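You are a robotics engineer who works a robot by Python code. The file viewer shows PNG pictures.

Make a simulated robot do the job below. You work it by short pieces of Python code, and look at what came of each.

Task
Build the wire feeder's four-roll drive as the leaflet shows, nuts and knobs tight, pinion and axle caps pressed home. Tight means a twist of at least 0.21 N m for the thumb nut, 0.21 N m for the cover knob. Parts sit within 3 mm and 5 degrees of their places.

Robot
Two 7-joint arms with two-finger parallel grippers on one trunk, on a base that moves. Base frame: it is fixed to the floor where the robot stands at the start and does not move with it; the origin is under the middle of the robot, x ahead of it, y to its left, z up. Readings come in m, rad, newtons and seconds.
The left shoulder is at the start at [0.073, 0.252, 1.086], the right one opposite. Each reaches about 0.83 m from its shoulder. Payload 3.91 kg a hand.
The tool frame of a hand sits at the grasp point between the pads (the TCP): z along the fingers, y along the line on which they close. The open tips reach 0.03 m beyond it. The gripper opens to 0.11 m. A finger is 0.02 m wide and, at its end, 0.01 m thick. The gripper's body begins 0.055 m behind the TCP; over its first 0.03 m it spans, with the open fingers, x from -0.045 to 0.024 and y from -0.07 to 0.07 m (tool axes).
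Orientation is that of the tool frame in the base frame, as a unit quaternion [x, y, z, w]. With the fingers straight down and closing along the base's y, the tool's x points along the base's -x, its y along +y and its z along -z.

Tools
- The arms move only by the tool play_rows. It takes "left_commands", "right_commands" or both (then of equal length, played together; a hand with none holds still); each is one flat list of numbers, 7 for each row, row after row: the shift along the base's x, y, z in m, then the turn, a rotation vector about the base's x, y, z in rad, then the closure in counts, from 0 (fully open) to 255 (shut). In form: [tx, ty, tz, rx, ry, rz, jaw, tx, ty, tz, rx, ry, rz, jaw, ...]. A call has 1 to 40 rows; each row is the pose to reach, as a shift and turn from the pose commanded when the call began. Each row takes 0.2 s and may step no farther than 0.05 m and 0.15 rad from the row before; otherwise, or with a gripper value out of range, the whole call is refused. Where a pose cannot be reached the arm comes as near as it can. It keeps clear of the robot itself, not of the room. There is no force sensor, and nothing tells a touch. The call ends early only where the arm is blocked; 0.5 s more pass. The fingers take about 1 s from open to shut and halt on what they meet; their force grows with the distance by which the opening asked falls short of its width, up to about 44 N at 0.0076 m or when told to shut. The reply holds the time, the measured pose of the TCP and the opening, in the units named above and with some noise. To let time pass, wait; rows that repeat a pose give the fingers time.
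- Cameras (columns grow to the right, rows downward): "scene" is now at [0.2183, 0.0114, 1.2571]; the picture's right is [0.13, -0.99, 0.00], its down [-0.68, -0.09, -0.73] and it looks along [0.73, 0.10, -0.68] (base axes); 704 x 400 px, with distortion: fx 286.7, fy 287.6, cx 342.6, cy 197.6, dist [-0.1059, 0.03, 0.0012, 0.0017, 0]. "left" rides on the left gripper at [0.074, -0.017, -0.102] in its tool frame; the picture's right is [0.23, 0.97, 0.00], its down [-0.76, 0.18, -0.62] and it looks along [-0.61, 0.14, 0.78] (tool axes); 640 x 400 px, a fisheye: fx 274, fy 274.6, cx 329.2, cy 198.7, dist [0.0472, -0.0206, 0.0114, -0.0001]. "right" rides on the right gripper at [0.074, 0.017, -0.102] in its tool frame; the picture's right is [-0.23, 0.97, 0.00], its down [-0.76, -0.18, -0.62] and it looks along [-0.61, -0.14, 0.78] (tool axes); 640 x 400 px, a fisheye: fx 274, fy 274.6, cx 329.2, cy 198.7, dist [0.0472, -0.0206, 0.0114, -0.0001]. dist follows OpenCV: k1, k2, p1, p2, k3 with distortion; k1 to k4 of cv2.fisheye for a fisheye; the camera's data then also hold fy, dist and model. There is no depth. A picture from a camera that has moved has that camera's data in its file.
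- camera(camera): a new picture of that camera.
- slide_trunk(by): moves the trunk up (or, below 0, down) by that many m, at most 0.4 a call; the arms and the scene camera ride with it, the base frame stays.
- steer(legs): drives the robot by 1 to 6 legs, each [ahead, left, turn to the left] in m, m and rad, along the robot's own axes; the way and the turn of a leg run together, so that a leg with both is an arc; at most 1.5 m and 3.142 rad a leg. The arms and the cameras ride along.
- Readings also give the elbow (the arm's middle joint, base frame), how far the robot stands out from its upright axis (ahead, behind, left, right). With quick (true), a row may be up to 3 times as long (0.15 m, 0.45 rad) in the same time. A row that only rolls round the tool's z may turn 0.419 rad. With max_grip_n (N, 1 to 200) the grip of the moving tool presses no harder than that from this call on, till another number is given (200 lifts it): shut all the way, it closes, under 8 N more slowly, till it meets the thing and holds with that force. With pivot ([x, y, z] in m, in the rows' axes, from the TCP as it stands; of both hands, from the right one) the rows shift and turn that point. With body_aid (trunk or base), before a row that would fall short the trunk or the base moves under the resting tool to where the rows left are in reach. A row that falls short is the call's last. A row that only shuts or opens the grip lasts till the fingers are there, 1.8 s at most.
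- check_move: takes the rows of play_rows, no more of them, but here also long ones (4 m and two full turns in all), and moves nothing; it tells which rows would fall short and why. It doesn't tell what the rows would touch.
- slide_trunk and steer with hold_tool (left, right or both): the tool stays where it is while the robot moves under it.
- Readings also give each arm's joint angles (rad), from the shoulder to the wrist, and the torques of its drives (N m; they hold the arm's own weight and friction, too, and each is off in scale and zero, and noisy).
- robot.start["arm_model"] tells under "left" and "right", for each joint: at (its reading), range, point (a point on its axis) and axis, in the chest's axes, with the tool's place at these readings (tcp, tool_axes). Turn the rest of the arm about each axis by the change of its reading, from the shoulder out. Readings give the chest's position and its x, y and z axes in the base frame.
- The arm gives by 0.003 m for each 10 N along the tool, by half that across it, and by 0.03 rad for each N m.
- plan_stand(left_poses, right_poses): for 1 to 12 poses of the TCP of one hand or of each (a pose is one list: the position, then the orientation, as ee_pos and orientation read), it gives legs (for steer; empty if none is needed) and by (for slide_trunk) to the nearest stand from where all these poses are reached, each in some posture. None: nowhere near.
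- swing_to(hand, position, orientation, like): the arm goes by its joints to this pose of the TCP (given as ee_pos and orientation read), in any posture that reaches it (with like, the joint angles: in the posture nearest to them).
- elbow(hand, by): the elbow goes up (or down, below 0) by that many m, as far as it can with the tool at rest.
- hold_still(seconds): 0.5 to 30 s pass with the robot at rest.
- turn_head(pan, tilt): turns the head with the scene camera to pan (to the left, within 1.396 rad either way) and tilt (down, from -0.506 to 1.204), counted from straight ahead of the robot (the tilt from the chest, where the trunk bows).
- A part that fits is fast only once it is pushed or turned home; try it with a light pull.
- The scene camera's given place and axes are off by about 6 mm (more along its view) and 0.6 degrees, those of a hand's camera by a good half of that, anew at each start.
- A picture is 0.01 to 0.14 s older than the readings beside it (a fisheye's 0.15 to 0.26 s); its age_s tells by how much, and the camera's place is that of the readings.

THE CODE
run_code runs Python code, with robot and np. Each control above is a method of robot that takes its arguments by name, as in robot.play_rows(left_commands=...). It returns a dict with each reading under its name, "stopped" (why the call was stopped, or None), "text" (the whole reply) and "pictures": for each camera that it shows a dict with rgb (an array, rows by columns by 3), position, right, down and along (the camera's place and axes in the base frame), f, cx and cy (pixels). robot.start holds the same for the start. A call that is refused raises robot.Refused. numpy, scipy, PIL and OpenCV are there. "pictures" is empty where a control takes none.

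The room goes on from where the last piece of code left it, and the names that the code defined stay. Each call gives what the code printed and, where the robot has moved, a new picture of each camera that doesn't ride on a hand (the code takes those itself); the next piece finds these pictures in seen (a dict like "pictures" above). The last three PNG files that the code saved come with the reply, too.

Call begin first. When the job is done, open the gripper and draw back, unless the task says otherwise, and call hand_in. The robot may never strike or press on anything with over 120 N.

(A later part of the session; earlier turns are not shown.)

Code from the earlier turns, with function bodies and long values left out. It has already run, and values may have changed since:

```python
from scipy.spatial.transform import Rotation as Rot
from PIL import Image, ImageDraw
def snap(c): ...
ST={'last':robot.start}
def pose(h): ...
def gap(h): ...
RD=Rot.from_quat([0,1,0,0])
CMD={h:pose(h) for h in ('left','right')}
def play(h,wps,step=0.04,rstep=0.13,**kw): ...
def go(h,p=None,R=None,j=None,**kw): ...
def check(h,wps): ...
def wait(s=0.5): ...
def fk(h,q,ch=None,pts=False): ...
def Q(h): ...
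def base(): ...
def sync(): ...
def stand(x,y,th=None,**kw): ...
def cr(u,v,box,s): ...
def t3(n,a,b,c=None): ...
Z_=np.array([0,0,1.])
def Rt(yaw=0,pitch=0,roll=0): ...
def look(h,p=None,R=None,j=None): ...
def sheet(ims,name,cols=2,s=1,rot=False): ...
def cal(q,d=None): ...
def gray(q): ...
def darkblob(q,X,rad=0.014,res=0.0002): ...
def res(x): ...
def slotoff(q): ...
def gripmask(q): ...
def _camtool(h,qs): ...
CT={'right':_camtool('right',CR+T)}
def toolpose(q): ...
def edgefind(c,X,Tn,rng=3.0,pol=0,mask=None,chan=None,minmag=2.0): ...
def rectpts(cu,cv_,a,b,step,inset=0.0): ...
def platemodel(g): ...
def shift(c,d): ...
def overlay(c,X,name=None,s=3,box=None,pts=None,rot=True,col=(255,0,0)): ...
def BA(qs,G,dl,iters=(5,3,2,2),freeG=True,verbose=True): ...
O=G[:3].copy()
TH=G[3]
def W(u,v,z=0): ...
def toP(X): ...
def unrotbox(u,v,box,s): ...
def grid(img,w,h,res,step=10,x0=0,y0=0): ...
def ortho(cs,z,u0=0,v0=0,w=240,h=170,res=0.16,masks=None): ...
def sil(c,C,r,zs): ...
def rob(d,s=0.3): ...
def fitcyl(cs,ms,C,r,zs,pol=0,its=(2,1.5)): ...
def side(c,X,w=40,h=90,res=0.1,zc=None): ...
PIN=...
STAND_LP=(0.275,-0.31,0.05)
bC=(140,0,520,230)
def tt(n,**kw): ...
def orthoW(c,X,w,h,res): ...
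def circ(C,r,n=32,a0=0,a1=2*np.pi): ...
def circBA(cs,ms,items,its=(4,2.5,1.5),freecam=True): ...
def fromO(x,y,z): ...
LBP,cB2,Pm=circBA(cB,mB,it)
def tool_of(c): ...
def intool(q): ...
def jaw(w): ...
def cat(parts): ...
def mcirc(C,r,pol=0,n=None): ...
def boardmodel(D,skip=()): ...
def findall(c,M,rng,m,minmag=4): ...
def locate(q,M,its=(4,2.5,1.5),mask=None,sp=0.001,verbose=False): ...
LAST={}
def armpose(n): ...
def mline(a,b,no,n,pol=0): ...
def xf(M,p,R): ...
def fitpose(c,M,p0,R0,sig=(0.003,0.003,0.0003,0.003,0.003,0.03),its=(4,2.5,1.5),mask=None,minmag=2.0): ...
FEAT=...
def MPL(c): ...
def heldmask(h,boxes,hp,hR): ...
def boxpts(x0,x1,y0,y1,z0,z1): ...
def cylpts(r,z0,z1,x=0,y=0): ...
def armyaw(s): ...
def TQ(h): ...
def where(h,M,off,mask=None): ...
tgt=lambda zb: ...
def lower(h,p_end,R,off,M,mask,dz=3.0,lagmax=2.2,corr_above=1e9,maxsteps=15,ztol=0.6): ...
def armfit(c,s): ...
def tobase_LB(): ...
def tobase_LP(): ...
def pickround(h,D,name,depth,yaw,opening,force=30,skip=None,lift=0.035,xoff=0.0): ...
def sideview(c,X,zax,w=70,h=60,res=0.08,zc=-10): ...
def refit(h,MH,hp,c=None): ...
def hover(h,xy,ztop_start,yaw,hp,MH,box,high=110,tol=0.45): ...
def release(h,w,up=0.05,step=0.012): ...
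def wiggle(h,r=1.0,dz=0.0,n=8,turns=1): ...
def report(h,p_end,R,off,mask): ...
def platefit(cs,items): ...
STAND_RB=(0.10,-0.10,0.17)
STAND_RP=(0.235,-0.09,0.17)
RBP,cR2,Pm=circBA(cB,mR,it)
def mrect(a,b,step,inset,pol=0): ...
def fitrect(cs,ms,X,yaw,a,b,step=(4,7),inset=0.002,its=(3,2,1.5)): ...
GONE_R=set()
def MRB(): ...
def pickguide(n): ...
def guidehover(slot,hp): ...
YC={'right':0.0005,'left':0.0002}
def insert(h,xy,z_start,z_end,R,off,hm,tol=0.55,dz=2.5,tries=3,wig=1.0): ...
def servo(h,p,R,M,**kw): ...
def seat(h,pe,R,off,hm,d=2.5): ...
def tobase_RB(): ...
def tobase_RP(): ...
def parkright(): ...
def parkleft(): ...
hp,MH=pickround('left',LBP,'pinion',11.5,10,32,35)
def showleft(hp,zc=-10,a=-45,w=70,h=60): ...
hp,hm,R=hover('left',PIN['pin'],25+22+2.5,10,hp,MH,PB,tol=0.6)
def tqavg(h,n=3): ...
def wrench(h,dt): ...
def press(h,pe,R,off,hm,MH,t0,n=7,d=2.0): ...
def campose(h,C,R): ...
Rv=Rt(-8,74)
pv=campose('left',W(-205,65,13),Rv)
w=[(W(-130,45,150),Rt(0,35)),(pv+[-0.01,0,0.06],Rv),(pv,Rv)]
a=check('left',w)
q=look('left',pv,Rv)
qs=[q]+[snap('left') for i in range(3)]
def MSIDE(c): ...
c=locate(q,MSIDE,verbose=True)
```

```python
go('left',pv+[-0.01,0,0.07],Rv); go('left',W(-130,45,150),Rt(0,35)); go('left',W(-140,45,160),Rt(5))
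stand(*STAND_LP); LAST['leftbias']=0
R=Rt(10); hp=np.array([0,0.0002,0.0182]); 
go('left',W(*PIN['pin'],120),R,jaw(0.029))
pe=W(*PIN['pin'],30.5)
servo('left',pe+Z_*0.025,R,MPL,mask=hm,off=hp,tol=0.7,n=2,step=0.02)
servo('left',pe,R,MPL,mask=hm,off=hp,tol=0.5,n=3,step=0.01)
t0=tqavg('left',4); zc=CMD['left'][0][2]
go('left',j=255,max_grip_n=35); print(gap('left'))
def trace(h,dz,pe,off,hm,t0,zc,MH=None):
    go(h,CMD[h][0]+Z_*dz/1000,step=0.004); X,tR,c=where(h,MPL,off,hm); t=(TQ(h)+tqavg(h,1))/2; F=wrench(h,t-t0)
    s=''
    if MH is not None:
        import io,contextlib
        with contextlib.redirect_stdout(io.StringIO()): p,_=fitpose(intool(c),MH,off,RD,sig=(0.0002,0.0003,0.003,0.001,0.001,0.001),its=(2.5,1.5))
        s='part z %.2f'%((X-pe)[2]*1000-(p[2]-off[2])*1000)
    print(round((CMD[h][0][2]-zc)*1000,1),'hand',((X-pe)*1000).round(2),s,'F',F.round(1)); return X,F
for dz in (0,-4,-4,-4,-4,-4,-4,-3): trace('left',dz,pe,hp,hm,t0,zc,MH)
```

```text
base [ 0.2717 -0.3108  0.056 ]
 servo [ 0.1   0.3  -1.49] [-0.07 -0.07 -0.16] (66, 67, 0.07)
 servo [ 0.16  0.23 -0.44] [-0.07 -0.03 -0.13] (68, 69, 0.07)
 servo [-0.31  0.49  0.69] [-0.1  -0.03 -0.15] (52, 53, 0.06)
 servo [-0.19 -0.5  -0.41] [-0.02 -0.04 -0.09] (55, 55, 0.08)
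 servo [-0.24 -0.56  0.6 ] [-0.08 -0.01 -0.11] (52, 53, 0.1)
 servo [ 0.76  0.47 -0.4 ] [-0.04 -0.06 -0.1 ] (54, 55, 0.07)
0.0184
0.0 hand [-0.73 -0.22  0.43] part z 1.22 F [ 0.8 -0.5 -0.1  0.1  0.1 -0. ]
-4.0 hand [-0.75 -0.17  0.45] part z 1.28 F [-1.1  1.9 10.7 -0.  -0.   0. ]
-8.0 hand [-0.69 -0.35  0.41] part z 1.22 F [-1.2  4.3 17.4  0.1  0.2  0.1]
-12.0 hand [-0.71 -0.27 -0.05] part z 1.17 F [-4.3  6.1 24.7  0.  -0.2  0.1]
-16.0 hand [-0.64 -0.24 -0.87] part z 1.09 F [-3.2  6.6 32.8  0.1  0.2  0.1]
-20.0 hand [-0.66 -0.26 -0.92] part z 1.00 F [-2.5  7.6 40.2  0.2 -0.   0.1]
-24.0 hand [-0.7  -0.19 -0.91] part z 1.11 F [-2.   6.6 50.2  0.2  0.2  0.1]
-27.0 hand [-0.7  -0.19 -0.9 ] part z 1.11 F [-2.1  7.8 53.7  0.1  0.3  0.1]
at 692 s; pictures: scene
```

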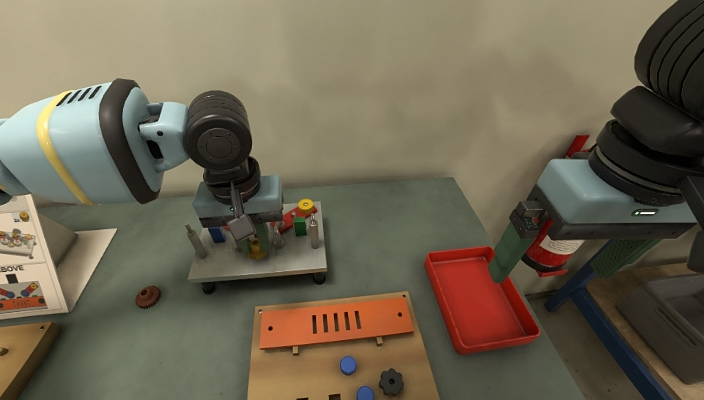

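```python
hp3=np.array([-0.0006,0.0002,0.0169])
trace('left',24,pe,hp3,hm,t0,zc,MH)
for k in range(9):
    X,F=trace('left',1,pe,hp3,hm,t0,zc,MH)
    if (X-pe)[2]>0.0018: break
```

```text
-3.0 hand [-0.02 -0.09  0.4 ] part z 0.24 F [-1.7  1.2  3.1 -0.3 -0.3  0.2]
-2.0 hand [ 0.   -0.09  0.4 ] part z 0.26 F [-1.2  1.   2.5 -0.2 -0.3  0.2]
-1.0 hand [-0.01 -0.08  0.38] part z 0.28 F [-1.5  0.6  0.4 -0.1 -0.3  0.2]
0.0 hand [-0.   -0.05  0.37] part z 0.22 F [-3.9 -1.2 -2.4 -0.3 -0.4  0.2]
1.0 hand [ 0.03 -0.07  0.39] part z 0.23 F [-2.3 -0.4 -4.  -0.1 -0.1  0.2]
2.0 hand [ 0.03 -0.04  0.39] part z 0.23 F [-4.  -0.3 -6.2 -0.2 -0.4  0.2]
3.0 hand [ 0.05 -0.02  0.4 ] part z 0.24 F [-3.4 -0.4 -8.3 -0.2 -0.3  0.2]
4.0 hand [ 0.37 -0.18  5.8 ] part z 5.69 F [-0.4  0.4  0.2 -0.1  0.   0. ]
at 704 s; pictures: scene
```

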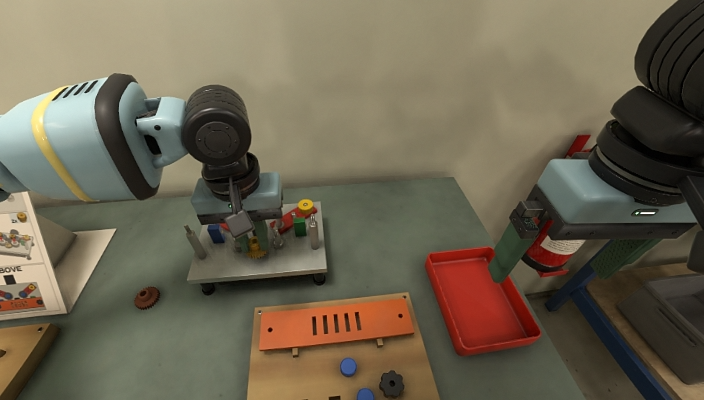

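```python
for dz in (-3,-3,-6,-8,-6,-5): trace('left',dz,pe,hp3,hm,t0,zc,MH)
wait(0.5)
trace('left',25,pe,hp3,hm,t0,zc,MH)
for k in range(3):
    X,F=trace('left',1,pe,hp3,hm,t0,zc,MH)
    if F[2]<-2.2: break
trace('left',-3,pe,hp3,hm,t0,zc,MH)
release('left',27,0.05)
```

```text
1.0 hand [ 0.33 -0.14  2.28] part z 2.08 F [-1.   0.3 -0.6 -0.1 -0.2  0. ]
-2.0 hand [ 0.   -0.04  0.4 ] part z 0.21 F [-1.5  3.2  5.1  0.1 -0.1  0. ]
-8.0 hand [-0.01 -0.05  0.41] part z 0.19 F [-2.2  4.7 15.6 -0.   0.  -0. ]
-16.0 hand [-0.01 -0.14  0.37] part z 0.23 F [-1.8  6.1 31.3  0.2  0.4  0. ]
-22.0 hand [-0.02 -0.11  0.36] part z 0.23 F [-3.9  5.8 43.6  0.2  0.2  0.1]
-27.0 hand [-0.06 -0.06  0.34] part z 0.17 F [-3.8  7.1 53.5  0.3  0.4  0.1]
-2.0 hand [ 0.03 -0.1   0.38] part z 0.19 F [-4.7  3.4  1.5 -0.2 -0.2  0.1]
-1.0 hand [ 0.04 -0.09  0.39] part z 0.16 F [-3.7  0.7 -0.2 -0.2 -0.1  0.1]
0.0 hand [ 0.05 -0.1   0.36] part z 0.18 F [-1.6  0.4 -3.2 -0.2 -0.2  0.1]
-3.0 hand [ 0.03 -0.09  0.36] part z 0.15 F [-0.4  0.   3.7  0.1  0.2  0.1]
at 723 s; pictures: scene
```

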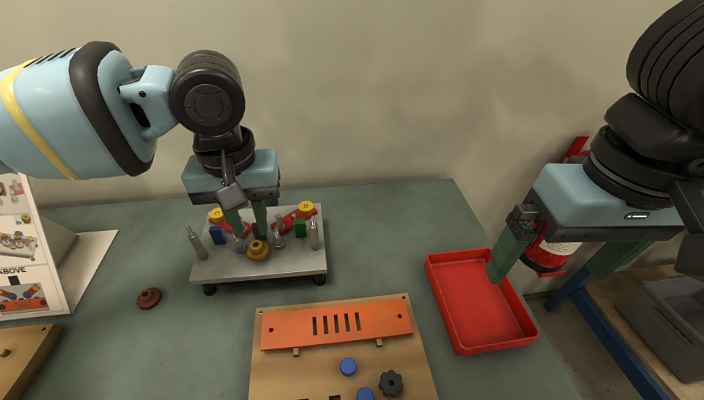

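```python
FEAT['extra']['pinion']=mcirc(W(*PIN['pin'],30.5),0.00525,1,16)
tobase_LB()
hp,MH=pickround('left',LBP,'blkB',10.3,10,52,30)
go('left',[0.46,0.28,1.02]); Image.fromarray(showleft(hp)).save('o2.png')
go('left',[0.46,0.22,1.06],Rt(0)); stand(*STAND_LP); LAST['leftbias']=0
KB=[cylpts(21.5,-20,0)]
YP=float(np.degrees(TH))
hp,hm,R=hover('left',PIN['axL'],36.5+20+2.5,YP,hp,MH,KB,tol=0.6)
c=LAST['left']; overlay(c,c['pts'],'o',3)
```

```text
base [ 0.0654 -0.0054  0.104 ]
 servo [ 1.37 -2.46 -2.51] [-0.14  0.22  0.1 ] (95, 99, 0.15)
 servo [-0.42 -0.22 -0.24] [-0.14  0.21  0.06] (91, 93, 0.17)
 servo [0.23 0.71 1.5 ] [-0.08  0.17  0.12] (74, 88, 0.25)
 servo [-0.7  -0.51  0.36] [-0.06  0.18  0.11] (74, 86, 0.24)
 servo [0.29 0.61 0.34] [-0.08  0.24  0.11] (78, 88, 0.25)
gap 0.039
fit (48, 58, 0.25) [-0.6  0.   1.8] [0.01 0.02 0.  ]
top in tool [-0.3471  0.3986 19.3137]
gap 0.0386
  pose fit [-0.28  0.23 19.36] [-0.    0.01  0.  ] 52 62 0.27
view angle 0.8695451563564589
base [ 0.2718 -0.311   0.05  ]
 servo [-0.5   1.13 -0.37] [-0.06 -0.11  0.07] (99, 118, 0.22)
 servo [-0.46  0.04  0.23] [-0.01 -0.07  0.09] (99, 118, 0.2)
  pose fit [-0.37  0.18 19.35] [-0.  0.  0.] 50 55 0.22
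 servo [-0.53 -1.34 -0.53] [-0.01 -0.12  0.08] (105, 118, 0.2)
 servo [0.11 0.16 0.79] [-0.06 -0.13  0.08] (103, 118, 0.19)
at 758 s; pictures: scene, held.png, o2.png, o.png
```

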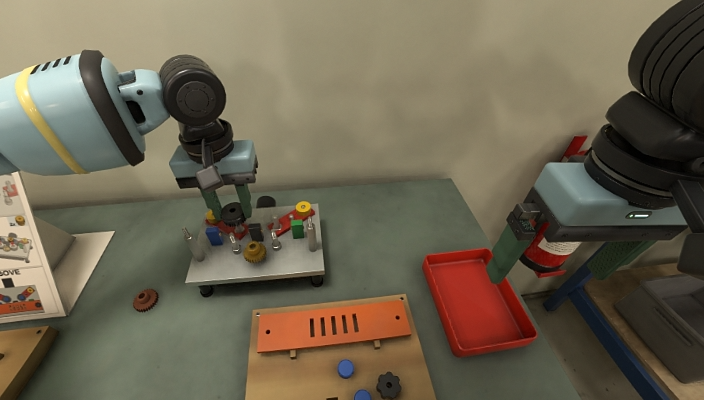

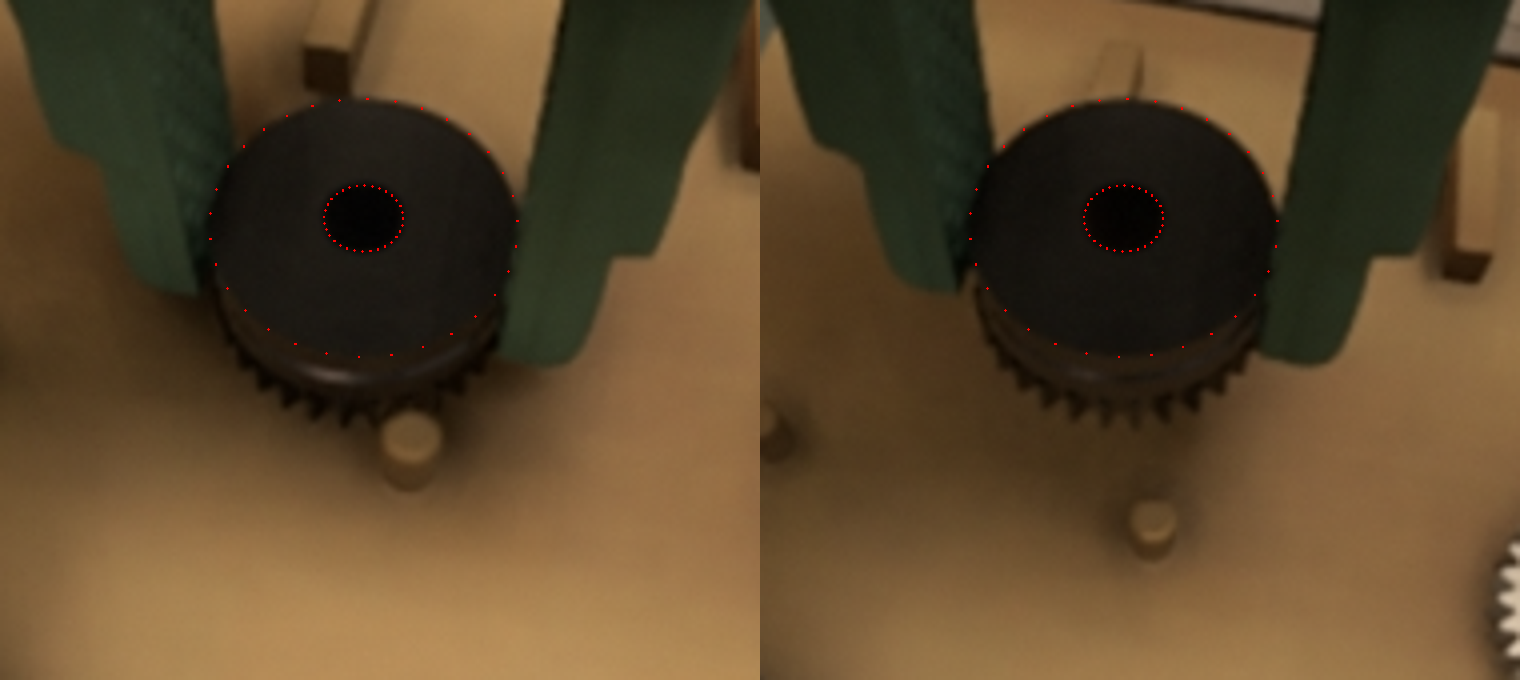

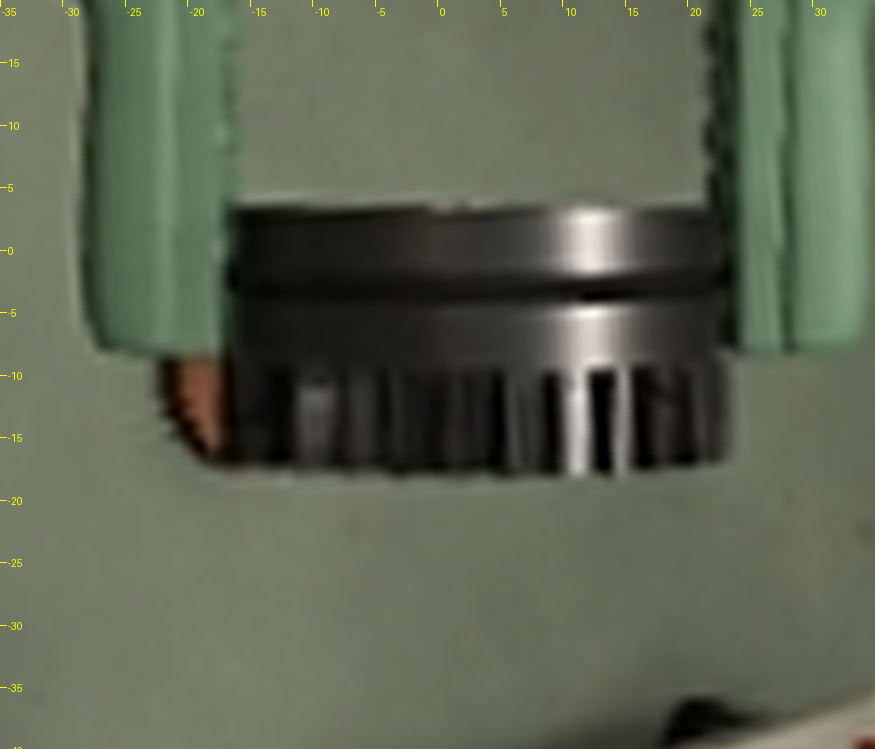

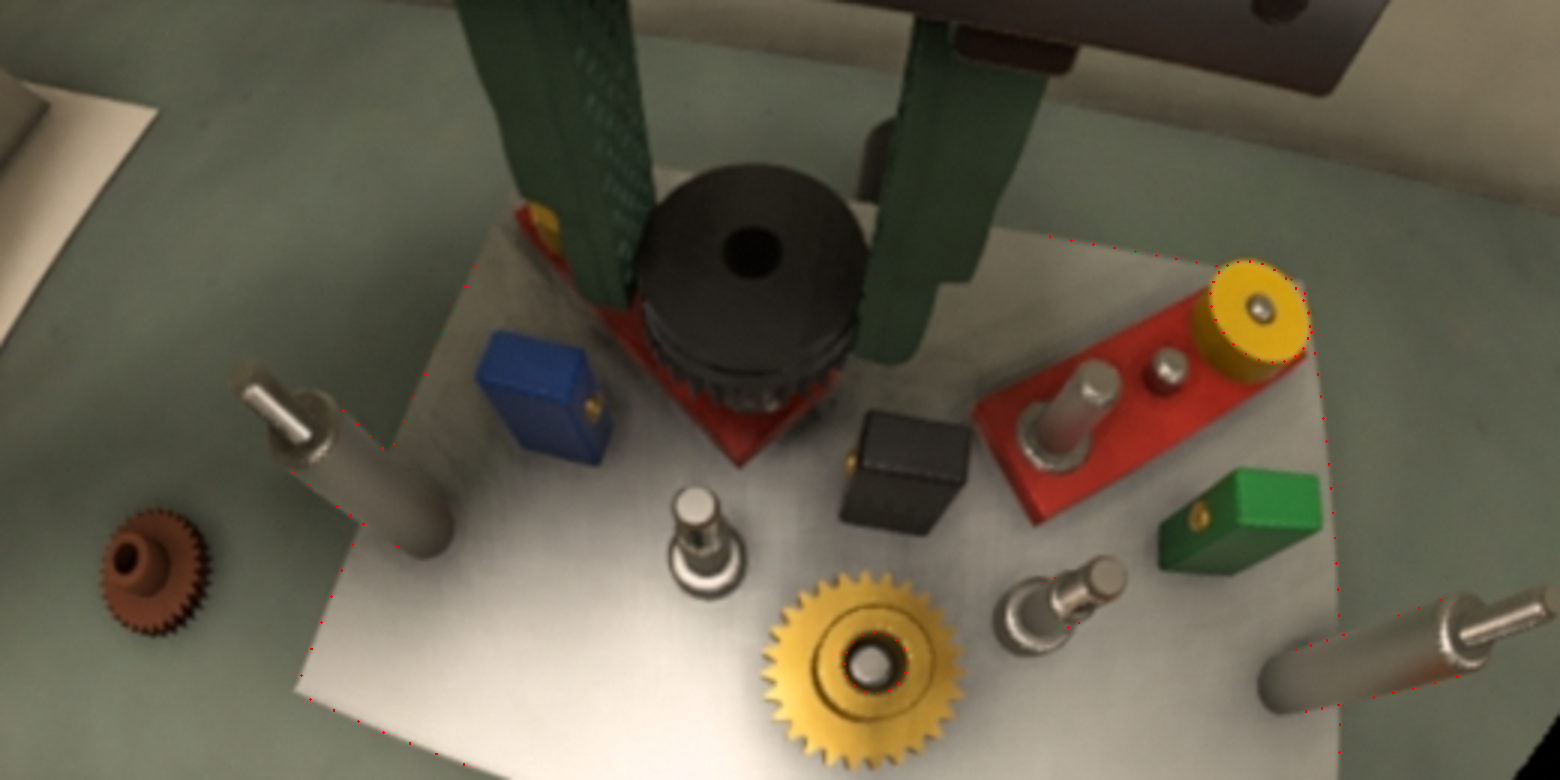

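```python
def down(h,pe,R,off,hm,dz=3.0,tries=3,wig=1.0):
    for k in range(tries):
        if lower(h,pe,R,off,MPL,hm,dz=dz,lagmax=2.4): return True
        X0=report(h,pe,R,off,hm)
        if (X0-pe)[2]<0.0012: return True
        wiggle(h,wig,0.3); X=report(h,pe,R,off,hm)
        if (X0-X)[2]<0.001: print('still stuck'); return False
    return False
pe=W(*PIN['axL'],28.8)
ok=down('left',pe,R,hp,hm); print(ok)
if ok:
    seat('left',pe,R,hp,hm,2.0); c=LAST['left']; overlay(c,c['pts'],'o2',3)
    release('left',46,0.05)
    tobase_LB()
    hp,MH=pickround('left',LBP,'blkA',10.3,10,52,30)
    tobase_LP()
    hp,hm,R=hover('left',PIN['axR'],36.5+20+2.5,YP,hp,MH,KB,tol=0.6)
    pe=W(*PIN['axR'],28.8); ok=down('left',pe,R,hp,hm); print(ok)
c=LAST['left']; overlay(c,c['pts'],'o',3)
```

```text
down: err [-0.16  0.02 26.72] lag 0.3 tilt [ 0.02  0.1  -0.06] (101, 119, 0.19) [19.23 -0.69  7.78 -0.86 -0.18  0.05  0.02]
 down: err [ 0.99  0.02 23.15] lag -0.3 tilt [ 0.07  0.08 -0.08] (98, 118, 0.21) [19.01 -0.69  7.88 -0.87 -0.19  0.01 -0.02]
 down: err [ 0.51 -0.   19.74] lag -0.7 tilt [ 0.02  0.11 -0.06] (100, 116, 0.2) [19.1  -1.3   8.08 -1.09 -0.22  0.08 -0.02]
 down: err [-0.31 -0.15 16.42] lag -1.0 tilt [ 0.02  0.17 -0.06] (102, 117, 0.18) [19.69 -0.49  8.32 -1.08 -0.23 -0.02 -0.06]
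 down: err [-0.3  -0.07 13.76] lag -0.7 tilt [ 0.03  0.13 -0.06] (103, 117, 0.2) [19.62 -0.93  7.74 -0.9  -0.19  0.04 -0.09]
 down: err [-0.23  0.02 11.45] lag 0.0 tilt [ 0.06  0.09 -0.04] (103, 117, 0.2) [19.31 -0.55  7.57 -0.94 -0.23  0.03  0.02]
 down: err [-1.11  0.11  8.77] lag 0.4 tilt [ 0.02  0.11 -0.06] (108, 118, 0.18) [19.5  -0.73  8.14 -1.01 -0.26 -0.01 -0.09]
 down: err [-0.9  -0.76  6.03] lag 0.6 tilt [ 0.05  0.14 -0.04] (100, 114, 0.18) [18.93 -0.8   7.82 -0.95 -0.23  0.03  0.01]
 down: err [-0.85 -0.74  2.39] lag -0.0 tilt [ 0.03  0.12 -0.04] (102, 115, 0.17) [19.2  -0.72  7.67 -0.8  -0.23  0.06 -0.04]
 down: err [ 0.19 -0.62  0.82] lag 0.8 tilt [ 0.06  0.1  -0.03] (99, 112, 0.17) [19.15 -1.31  7.83 -0.97 -0.26  0.06 -0.02]
 down: err [-0.2  -1.15 -0.07] lag 1.1 tilt [ 0.02  0.11 -0.07] (100, 113, 0.18) [19.04 -0.76  7.7  -0.58 -0.24  0.08 -0.06]
True
 err [-0.28 -1.08 -0.12] tilt [-0.08 -0.05 -0.08] (101, 113, 0.16) [16.88 -0.45  5.64 -0.94 -0.46 -0.17 -0.06]
base [ 0.0635 -0.0012  0.108 ]
 servo [-1.75 -0.38  0.43] [-0.1   0.04  0.12] (184, 190, 0.11)
 servo [-0.11 -0.27 -1.33] [-0.1   0.02  0.11] (186, 193, 0.12)
 servo [-0.18 -0.22  0.2 ] [-0.12  0.04  0.11] (187, 191, 0.1)
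 servo [0.85 0.69 1.95] [-0.07  0.12  0.13] (130, 138, 0.13)
 servo [-0.03  0.   -0.76] [-0.09  0.14  0.12] (134, 141, 0.14)
gap 0.0384
fit (109, 109, 0.1) [0.3 0.1 0.7] [-0.06 -0.04 -0.02]
top in tool [ 0.1901  0.1684 20.2686]
gap 0.0385
  pose fit [-0.02  0.07 20.53] [-0.    0.02 -0.  ] 54 62 0.36
base [ 0.2769 -0.3066  0.051 ]
 servo [-1.29 -1.1  -1.38] [0.01 0.11 0.06] (110, 127, 0.25)
 servo [0.54 0.12 0.23] [-0.05  0.03  0.07] (96, 119, 0.2)
  pose fit [-0.04  0.24 20.6 ] [-0.  0. -0.] 44 50 0.33
 servo [-0.27  0.69 -0.67] [0.04 0.09 0.06] (98, 123, 0.23)
 servo [-0.29 -0.33 -0.02] [-0.03  0.06  0.08] (96, 120, 0.23)
 down: err [-0.1   0.3  27.87] lag 0.2 tilt [ 0.01 -0.03 -0.07] (99, 126, 0.24) [20.08 -0.95  7.51 -0.64 -0.2   0.01 -0.03]
 down: err [-0.8   0.05 24.43] lag -0.2 tilt [ 0.02 -0.03 -0.06] (98, 122, 0.22) [20.2  -0.09  7.8  -0.47 -0.21 -0.05 -0.01]
 down: err [-0.68  0.25 21.37] lag -0.3 tilt [ 0.04 -0.07 -0.04] (102, 124, 0.22) [20.49  0.08  7.65 -0.48 -0.23  0.07 -0.04]
 down: err [-0.61  0.29 18.72] lag 0.0 tilt [ 0.04 -0.04 -0.06] (96, 126, 0.23) [20.35 -0.32  7.86 -0.65 -0.24  0.03  0.  ]
 down: err [-0.36  0.32 15.49] lag -0.2 tilt [ 0.01  0.02 -0.07] (99, 129, 0.25) [20.13 -0.91  7.68 -0.24 -0.22  0.03 -0.01]
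 down: err [-0.17  0.91 12.23] lag -0.4 tilt [-0.01 -0.06 -0.07] (109, 132, 0.24) [19.92 -0.2   7.59 -0.55 -0.25 -0.18  0.  ]
 down: err [-0.03  1.02  8.6 ] lag -1.1 tilt [-0.    0.02 -0.07] (108, 132, 0.24) [20.65 -1.25  7.82 -0.29 -0.14  0.01 -0.09]
 down: err [-0.47  0.56  6.16] lag -0.5 tilt [-0.06 -0.05 -0.09] (103, 133, 0.23) [19.76  0.24  7.58  0.11  0.02 -0.38 -0.04]
 down: err [-0.25  0.68  2.41] lag -1.3 tilt [ 0.02  0.01 -0.04] (104, 132, 0.26) [20.75 -0.51  8.   -0.42 -0.25  0.03 -0.01]
 down: err [-0.13  0.75  0.35] lag -0.9 tilt [ 0.   -0.04 -0.06] (99, 131, 0.3) [20.41 -0.47  7.82 -0.48 -0.26  0.06 -0.01]
True
at 816 s; pictures: scene, o2.png, held.png, o.png
```

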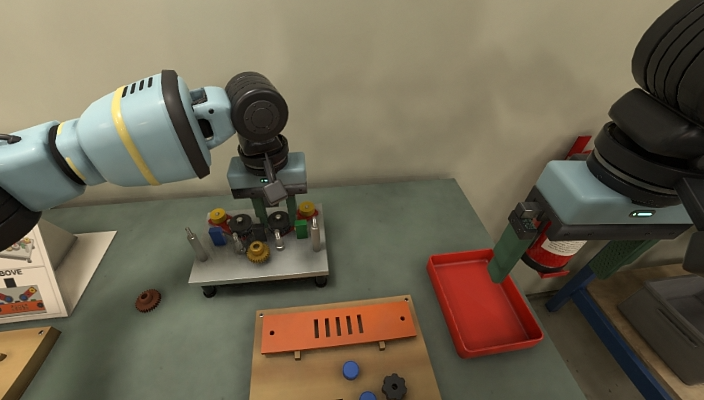

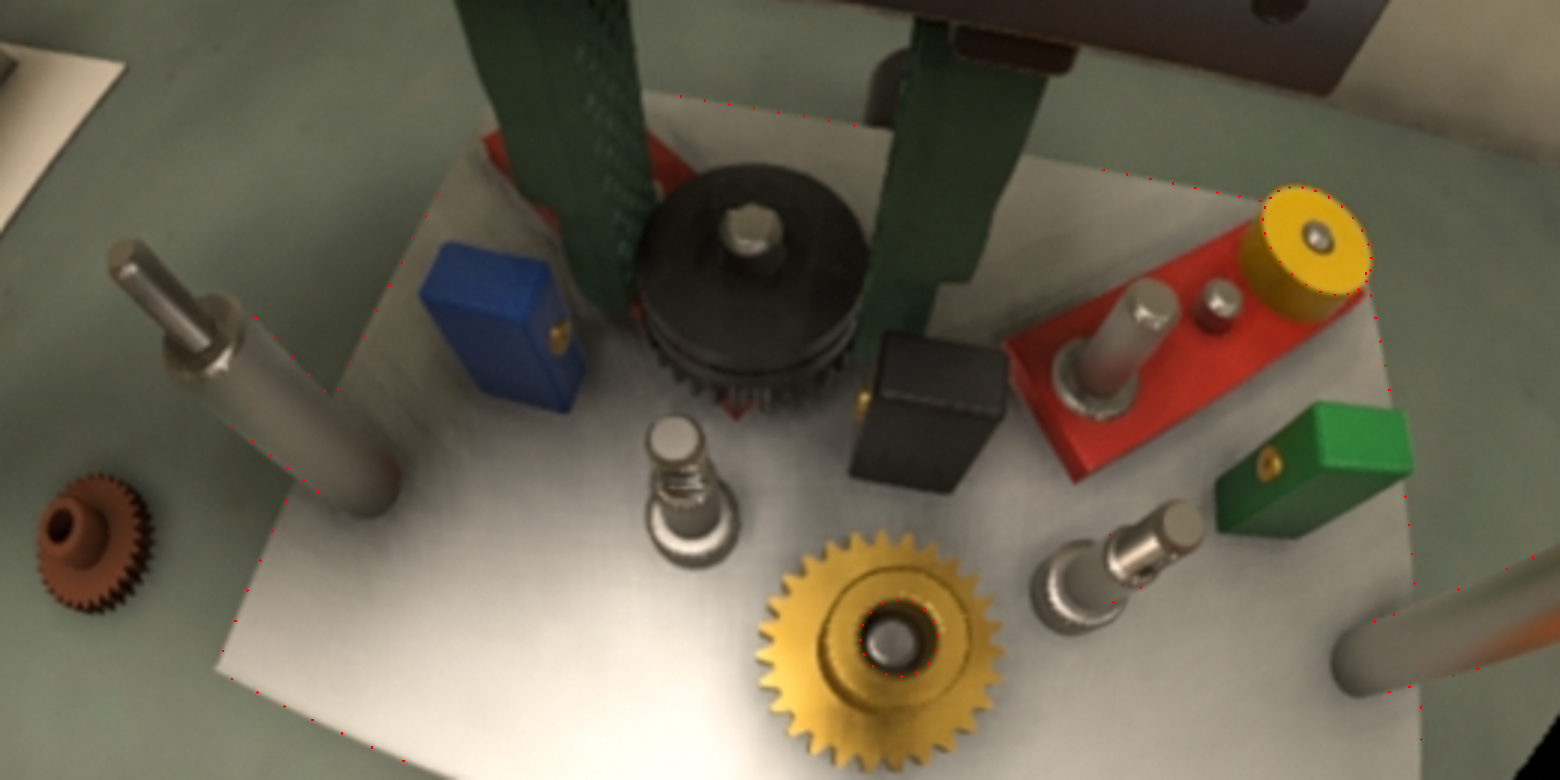

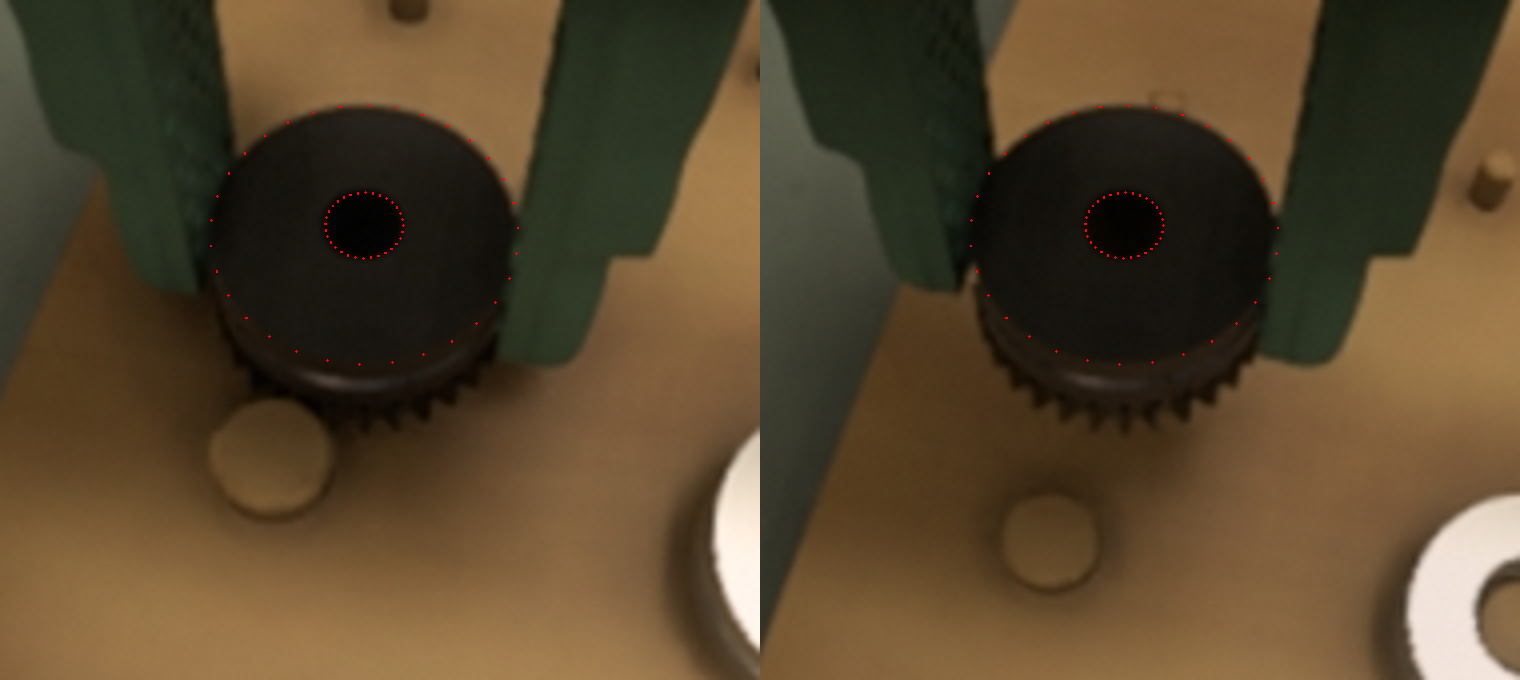

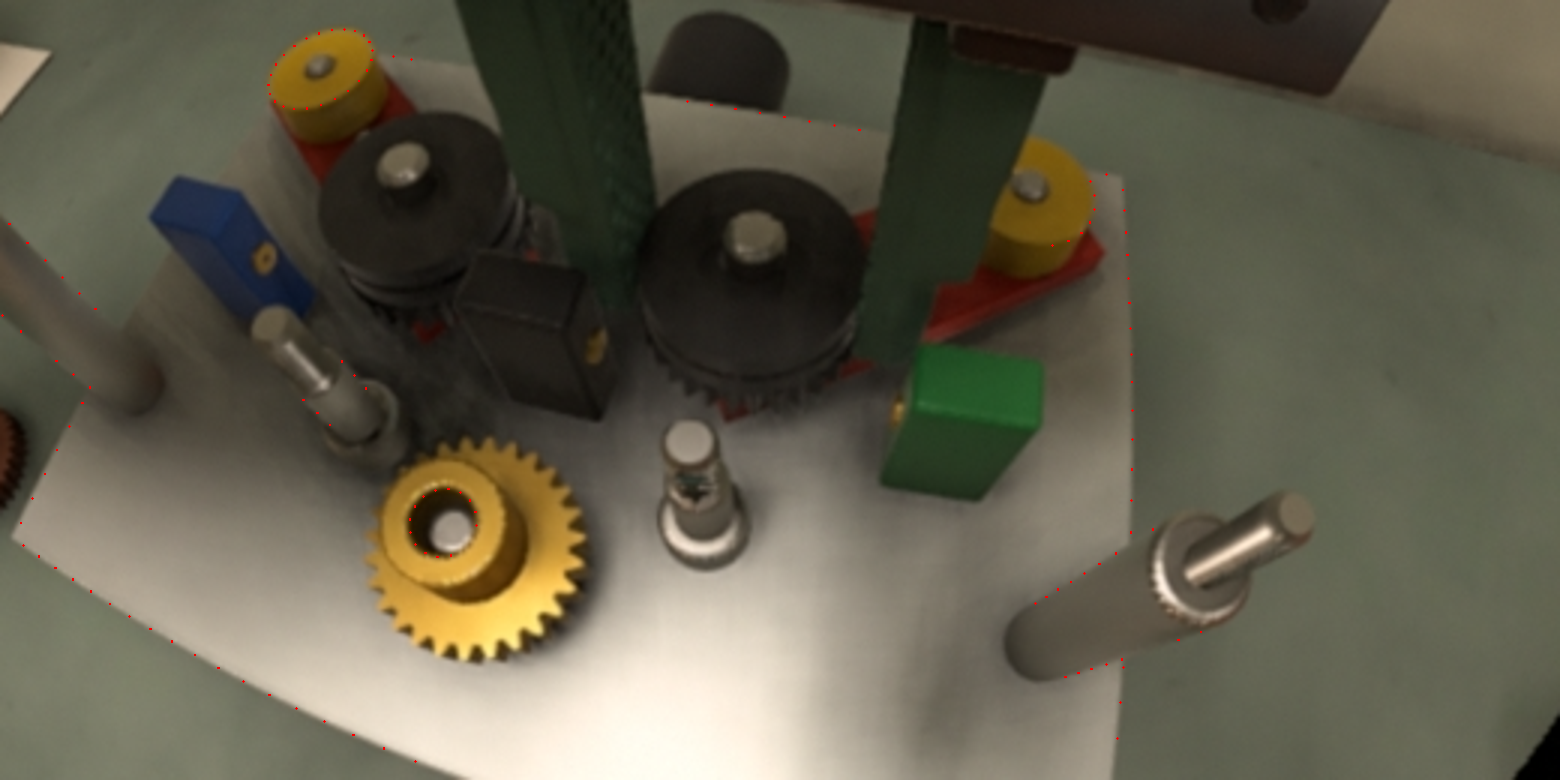

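```python
seat('left',pe,R,hp,hm,2.0); release('left',46,0.055)
FEAT['extra'].pop('pinion')
go('left',W(15,-20,140),Rt(10),jaw(0.11))
def survey(h,poses=None):
    poses=poses or [(W(20,0,135),Rt(10)),(W(-25,0,130),Rt(10,22)),(W(10,0,135),Rt(55)),(W(10,0,135),Rt(-40)),(W(0,0,135),Rt(-90))]
    qs=[look(h,p,R_) for p,R_ in poses]; return [locate(q,MPL,verbose=True) for q in qs]
cs=survey('left')
out,P=platefit(cs,{'kL':[*PIN['axL'],28.8,[19.7],[0]],'kR':[*PIN['axR'],28.8,[19.7],[0]],'pinion':[*PIN['pin'],30.5,[5.25,9.7],[1,0]],'yL':[*PIN['rearL'],20,[14],[0]],'yR':[*PIN['rearR'],20,[14],[0]]})
overlay(cs[1],P,'o',4,box=bC)
```

```text
err [-0.08  0.76  0.04] tilt [ 0.   -0.05 -0.07] (99, 132, 0.29) [19.22 -1.06  7.31 -0.76 -0.28  0.02 -0.01]
fit (114, 138, 0.17) [ 1.3 -0.3  0.7] [ 0.01  0.03 -0.04]
fit (127, 138, 0.11) [ 0.7 -0.3  0.5] [0.04 0.01 0.02]
fit (119, 130, 0.16) [ 1.  -1.1  0.3] [0.07 0.01 0.  ]
fit (121, 139, 0.16) [ 0.4 -0.1  0.1] [ 0.04  0.02 -0.02]
fit (118, 134, 0.2) [ 1.6 -1.   0.2] [-0.02 -0.02  0.11]
kL [ 0.8013 -0.1039  0.9284] d [39.1]
kR [ 0.8117 -0.1702  0.9286] d [39.]
pinion [ 0.7502 -0.1467  0.9296] d [10.7 18.7]
yL [ 0.8261 -0.0497  0.9195] d [28.]
yR [ 0.854  -0.2132  0.9196] d [28.]
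    kL [18.02 33.71 28.76]
    kR [ 17.04 -33.4   28.91]
    pinion [-39.56   0.12  29.92]
    yL [51.65 82.87 19.86]
    yR [ 51.43 -82.91  19.93]
at 831 s; pictures: scene, o.png
```

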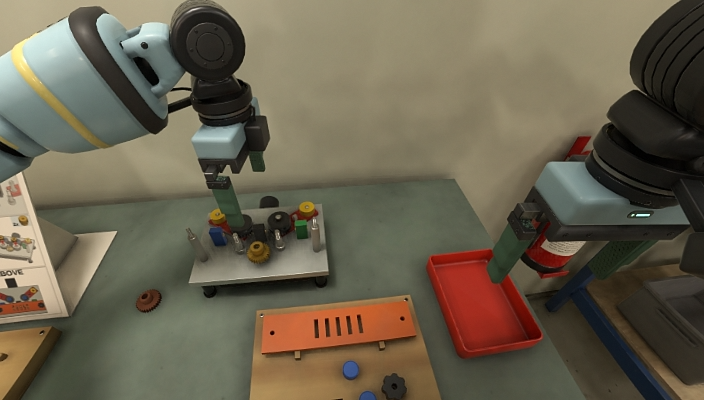

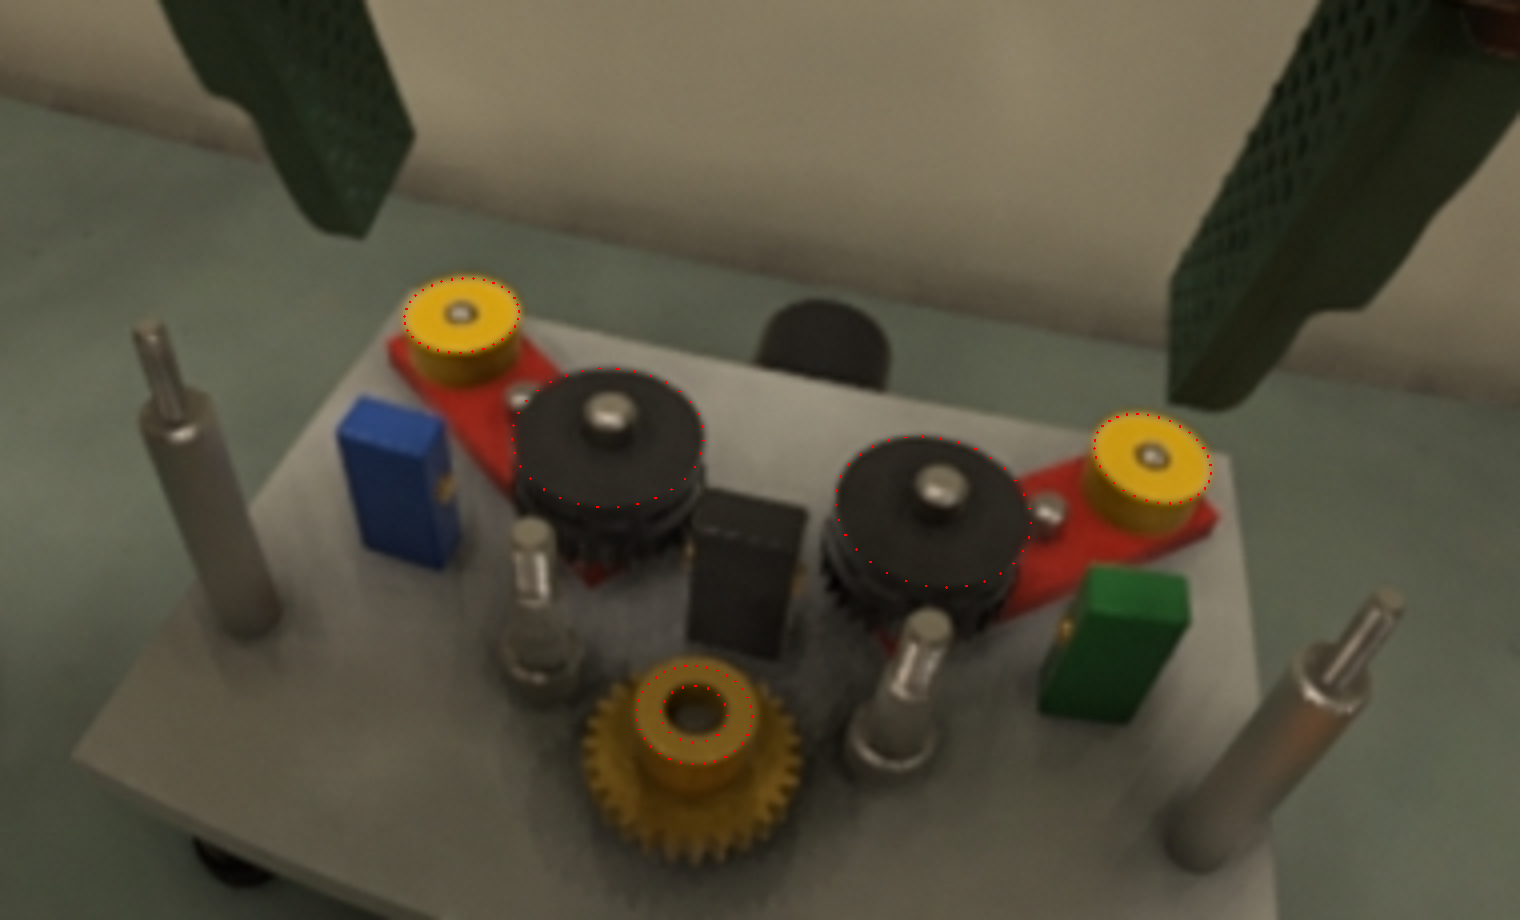

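```python
for n in('yL','yR'): FEAT['extra'][n]=mcirc(out[n][:3],out[n][3][0],0,24)
PIN['axL']=(18.0,33.7); PIN['axR']=(17.0,-33.45)
go('left',W(-20,20,150),Rt(-20)); parkleft(); stand(*STAND_RB); LAST['rightbias']=0
def pickR(name,depth,yaw,opening,force=30,lift=0.035):
    h='right'; top=np.array(RBP[name][:3]); R=Rt(yaw); gp=top+[0,0,0.03-depth/1000]-R.apply([0,YC[h],0])
    a=check(h,[(gp+[0,0,0.08],R),(gp,R)])
    if not a.startswith('every'): print(a); raise Exception('reach')
    go(h,gp+[0,0,0.08],R,jaw(opening/1000))
    servo(h,gp+[0,0,0.03],R,MRB(),tol=0.8,n=2)
    servo(h,gp,R,MRB(),step=0.015,tol=0.7,n=3)
    go(h,j=255,max_grip_n=force); print('gap',gap(h))
    GONE_R.add(name)
    q=look(h); c=locate(q,MRB(),verbose=True); tp,tR=tool_of(c)
    h0=tR.inv().apply(top-tp); print('top in tool',h0*1000)
    go(h,CMD[h][0]+[0,0,lift],step=0.008); q2=look(h); print('gap',gap(h))
    M=cat([mcirc([0,0,0],r,pl,32) for r,pl in zip(RBP[name][3],RBP[name][4])])
    ct=intool(q2); hp,hR=fitpose(ct,M,h0*[1,0,1]+[0,YC[h],0],RD,sig=(0.001,0.0003,0.0002,0.001,0.001,0.001))
    a=overlay(intool(q),xf(M,hp,hR)[0],None,4,box=(230,60,420,230)); b=overlay(ct,xf(M,hp,hR)[0],None,4,box=(230,60,420,230)); sheet([a,b],'held')
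    return hp,M
hp,MH=pickR('capA',10,10,30,30)
RsR=Rot.from_euler('z',10,degrees=True)*Rot.from_euler('x',88,degrees=True)*RD
def showright(hp,zc=-10,a=45,w=50,h=60,under=False):
    R_=RsR*Rot.from_euler('z',a,degrees=True); p=[0.48,-0.07,1.14]
    if under: p=[0.50,-0.19,1.13]
    go('right',p,R_); wait()
    s_=snap('scene'); tp,tR=pose('right'); X=tp+tR.apply(hp)
    return sideview(s_,X,-tR.apply([0,0,1]),w,h,0.08,zc)
go('right',[0.53,-0.29,1.03],Rt(10))
Image.fromarray(np.hstack([showright(hp),showright(hp,under=True)])).save('o.png')
```

```text
base [ 0.1025 -0.1041  0.175 ]
 servo [1.13 0.55 1.46] [ 0.12 -0.15 -0.13] (146, 163, 0.21)
 servo [ 0.63 -0.77 -1.03] [ 0.11 -0.15 -0.15] (141, 161, 0.2)
 servo [-0.31 -0.87  0.17] [ 0.11 -0.14 -0.13] (140, 160, 0.2)
 servo [-0.08 -0.28 -0.26] [ 0.15 -0.11 -0.13] (92, 125, 0.29)
gap 0.0211
fit (77, 106, 0.27) [-0.2 -1.   0.8] [ 0.02  0.03 -0.  ]
top in tool [ 0.0488  0.2478 20.1432]
gap 0.0211
  pose fit [ 0.15  0.11 20.2 ] [-0.  0.  0.] 20 24 0.29
view angle -2.5003718068843175
view angle -28.11535225557635
at 856 s; pictures: scene, held.png, o.png
```

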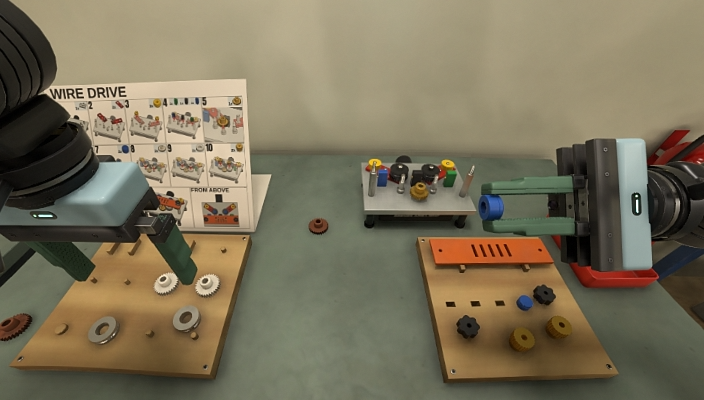

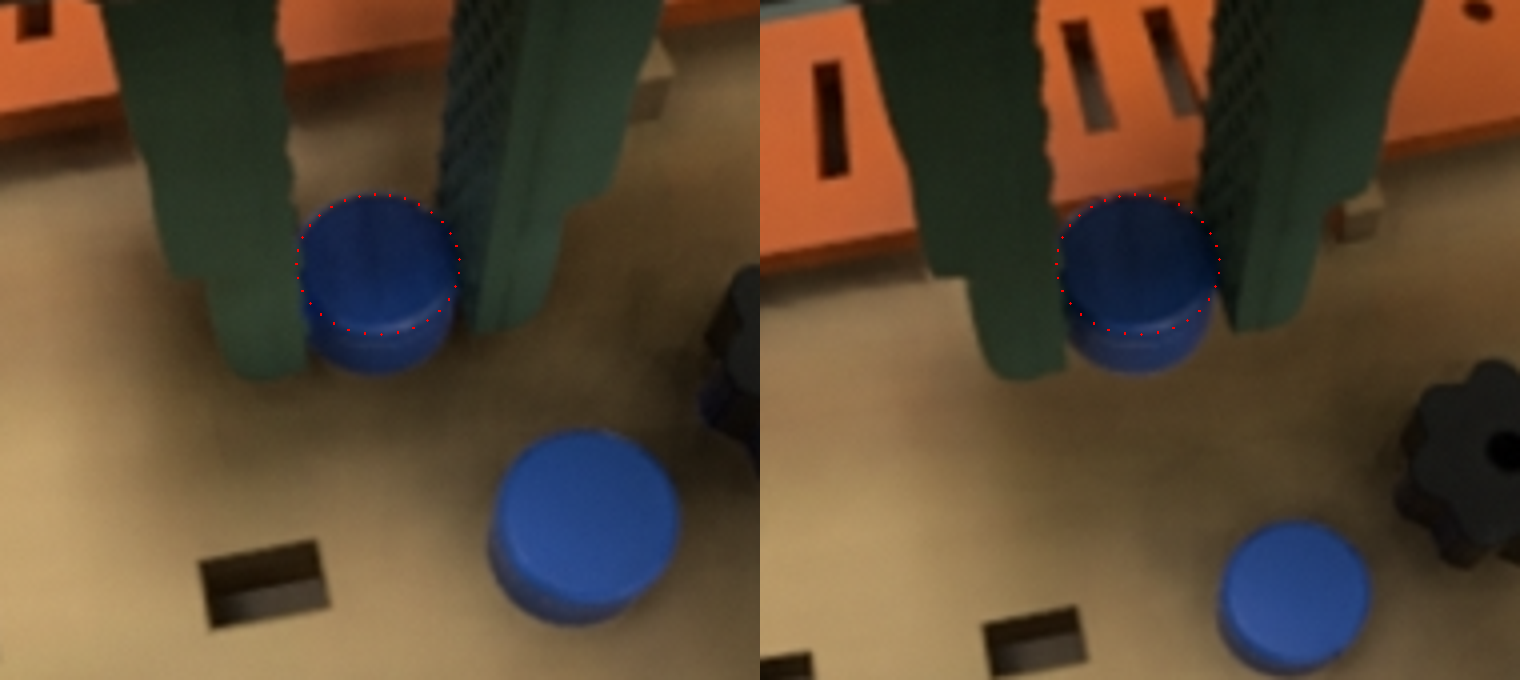

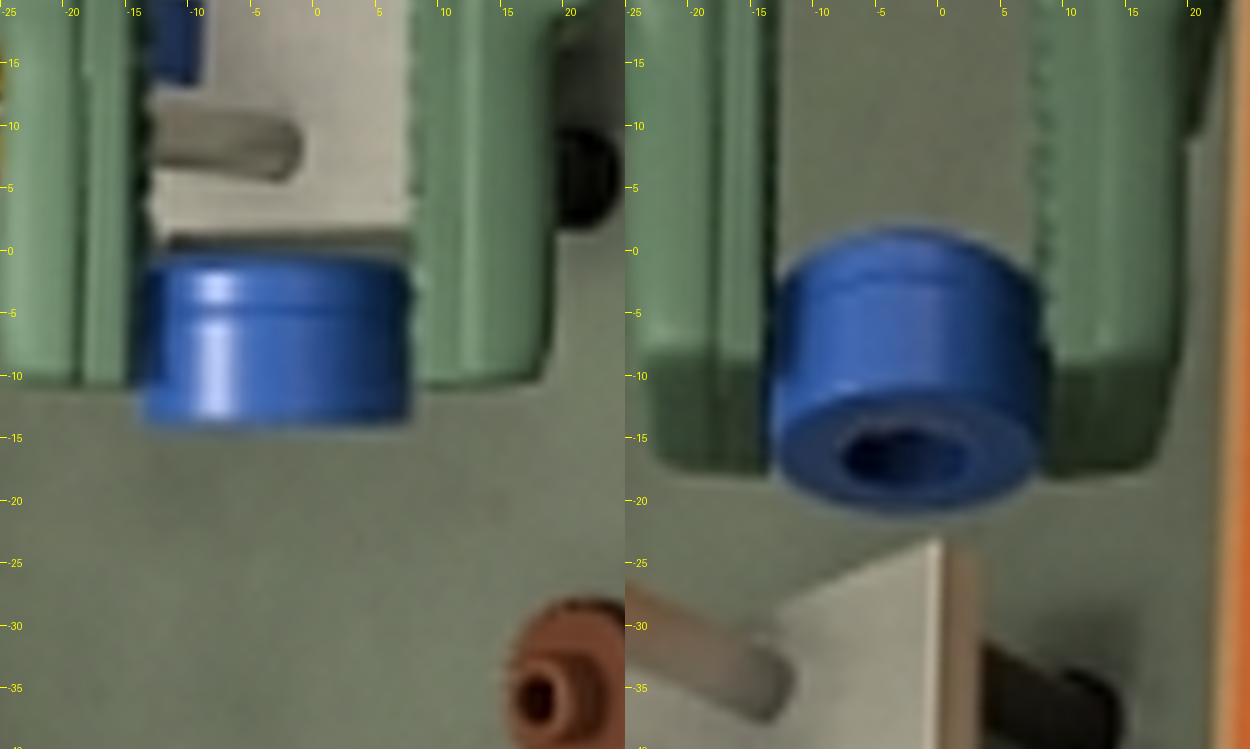

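```python
go('right',[0.50,-0.22,1.08],Rt(10)); stand(*STAND_RP); LAST['rightbias']=0
CB=[cylpts(11,-13,0)]
hp[1]=0.0003
hp,hm,R=hover('right',PIN['axL'],36.5+13+2.5,YP,hp,None,CB,tol=0.55)
t0=tqavg('right',3)
pe=W(*PIN['axL'],41.8); ok=down('right',pe,R,hp,hm,dz=2.2); print(ok)
c=LAST['right']; refit('right',MH,hp,c); overlay(c,c['pts'],'o',3)
```

```text
base [ 0.2297 -0.091   0.176 ]
 servo [0.31 2.33 1.27] [ 0.1  -0.05  0.37] (127, 134, 0.09)
 servo [-0.35  0.13  0.26] [0.15 0.   0.4 ] (123, 131, 0.12)
 servo [ 0.68 -0.58  0.32] [ 0.15 -0.06  0.41] (126, 137, 0.1)
 servo [ 0.54 -0.48 -0.8 ] [ 0.15 -0.06  0.41] (126, 133, 0.11)
 servo [ 0.76 -1.55 -0.74] [ 0.16 -0.06  0.41] (127, 135, 0.11)
 servo [0.36 0.88 0.83] [ 0.17 -0.06  0.4 ] (126, 135, 0.1)
 servo [-0.52 -0.3  -0.24] [ 0.16 -0.06  0.41] (126, 137, 0.11)
 down: err [0.47 0.2  8.34] lag 0.1 tilt [-0.14  0.08 -0.4 ] (126, 132, 0.09) [20.29  0.19  7.58  0.66 -0.02 -0.03 -0.09]
 down: err [0.84 0.06 7.04] lag 1.0 tilt [-0.16  0.08 -0.38] (124, 133, 0.14) [18.89  0.2   7.03  0.74 -0.13 -0.21 -0.09]
 down: err [ 0.39 -0.02  6.26] lag 2.5 tilt [-0.24  0.09 -0.42] (127, 133, 0.13) [19.92 -0.74  7.58  0.33 -0.21 -0.22 -0.12]
 blocked
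 err [ 1.23 -0.13  4.23] tilt [-0.22  0.09 -0.41] (119, 134, 0.16) [20.57 -0.5   7.8   0.68 -0.14 -0.22 -0.1 ]
 err [ 1.55 -0.78  4.49] tilt [-0.1   0.08 -0.39] (120, 133, 0.11) [20.46  0.37  7.6   0.52 -0.16 -0.04 -0.11]
still stuck
False
  pose fit [ 0.01  0.23 20.35] [-0.    0.01 -0.  ] 19 26 0.18
at 878 s; pictures: scene, o.png
```

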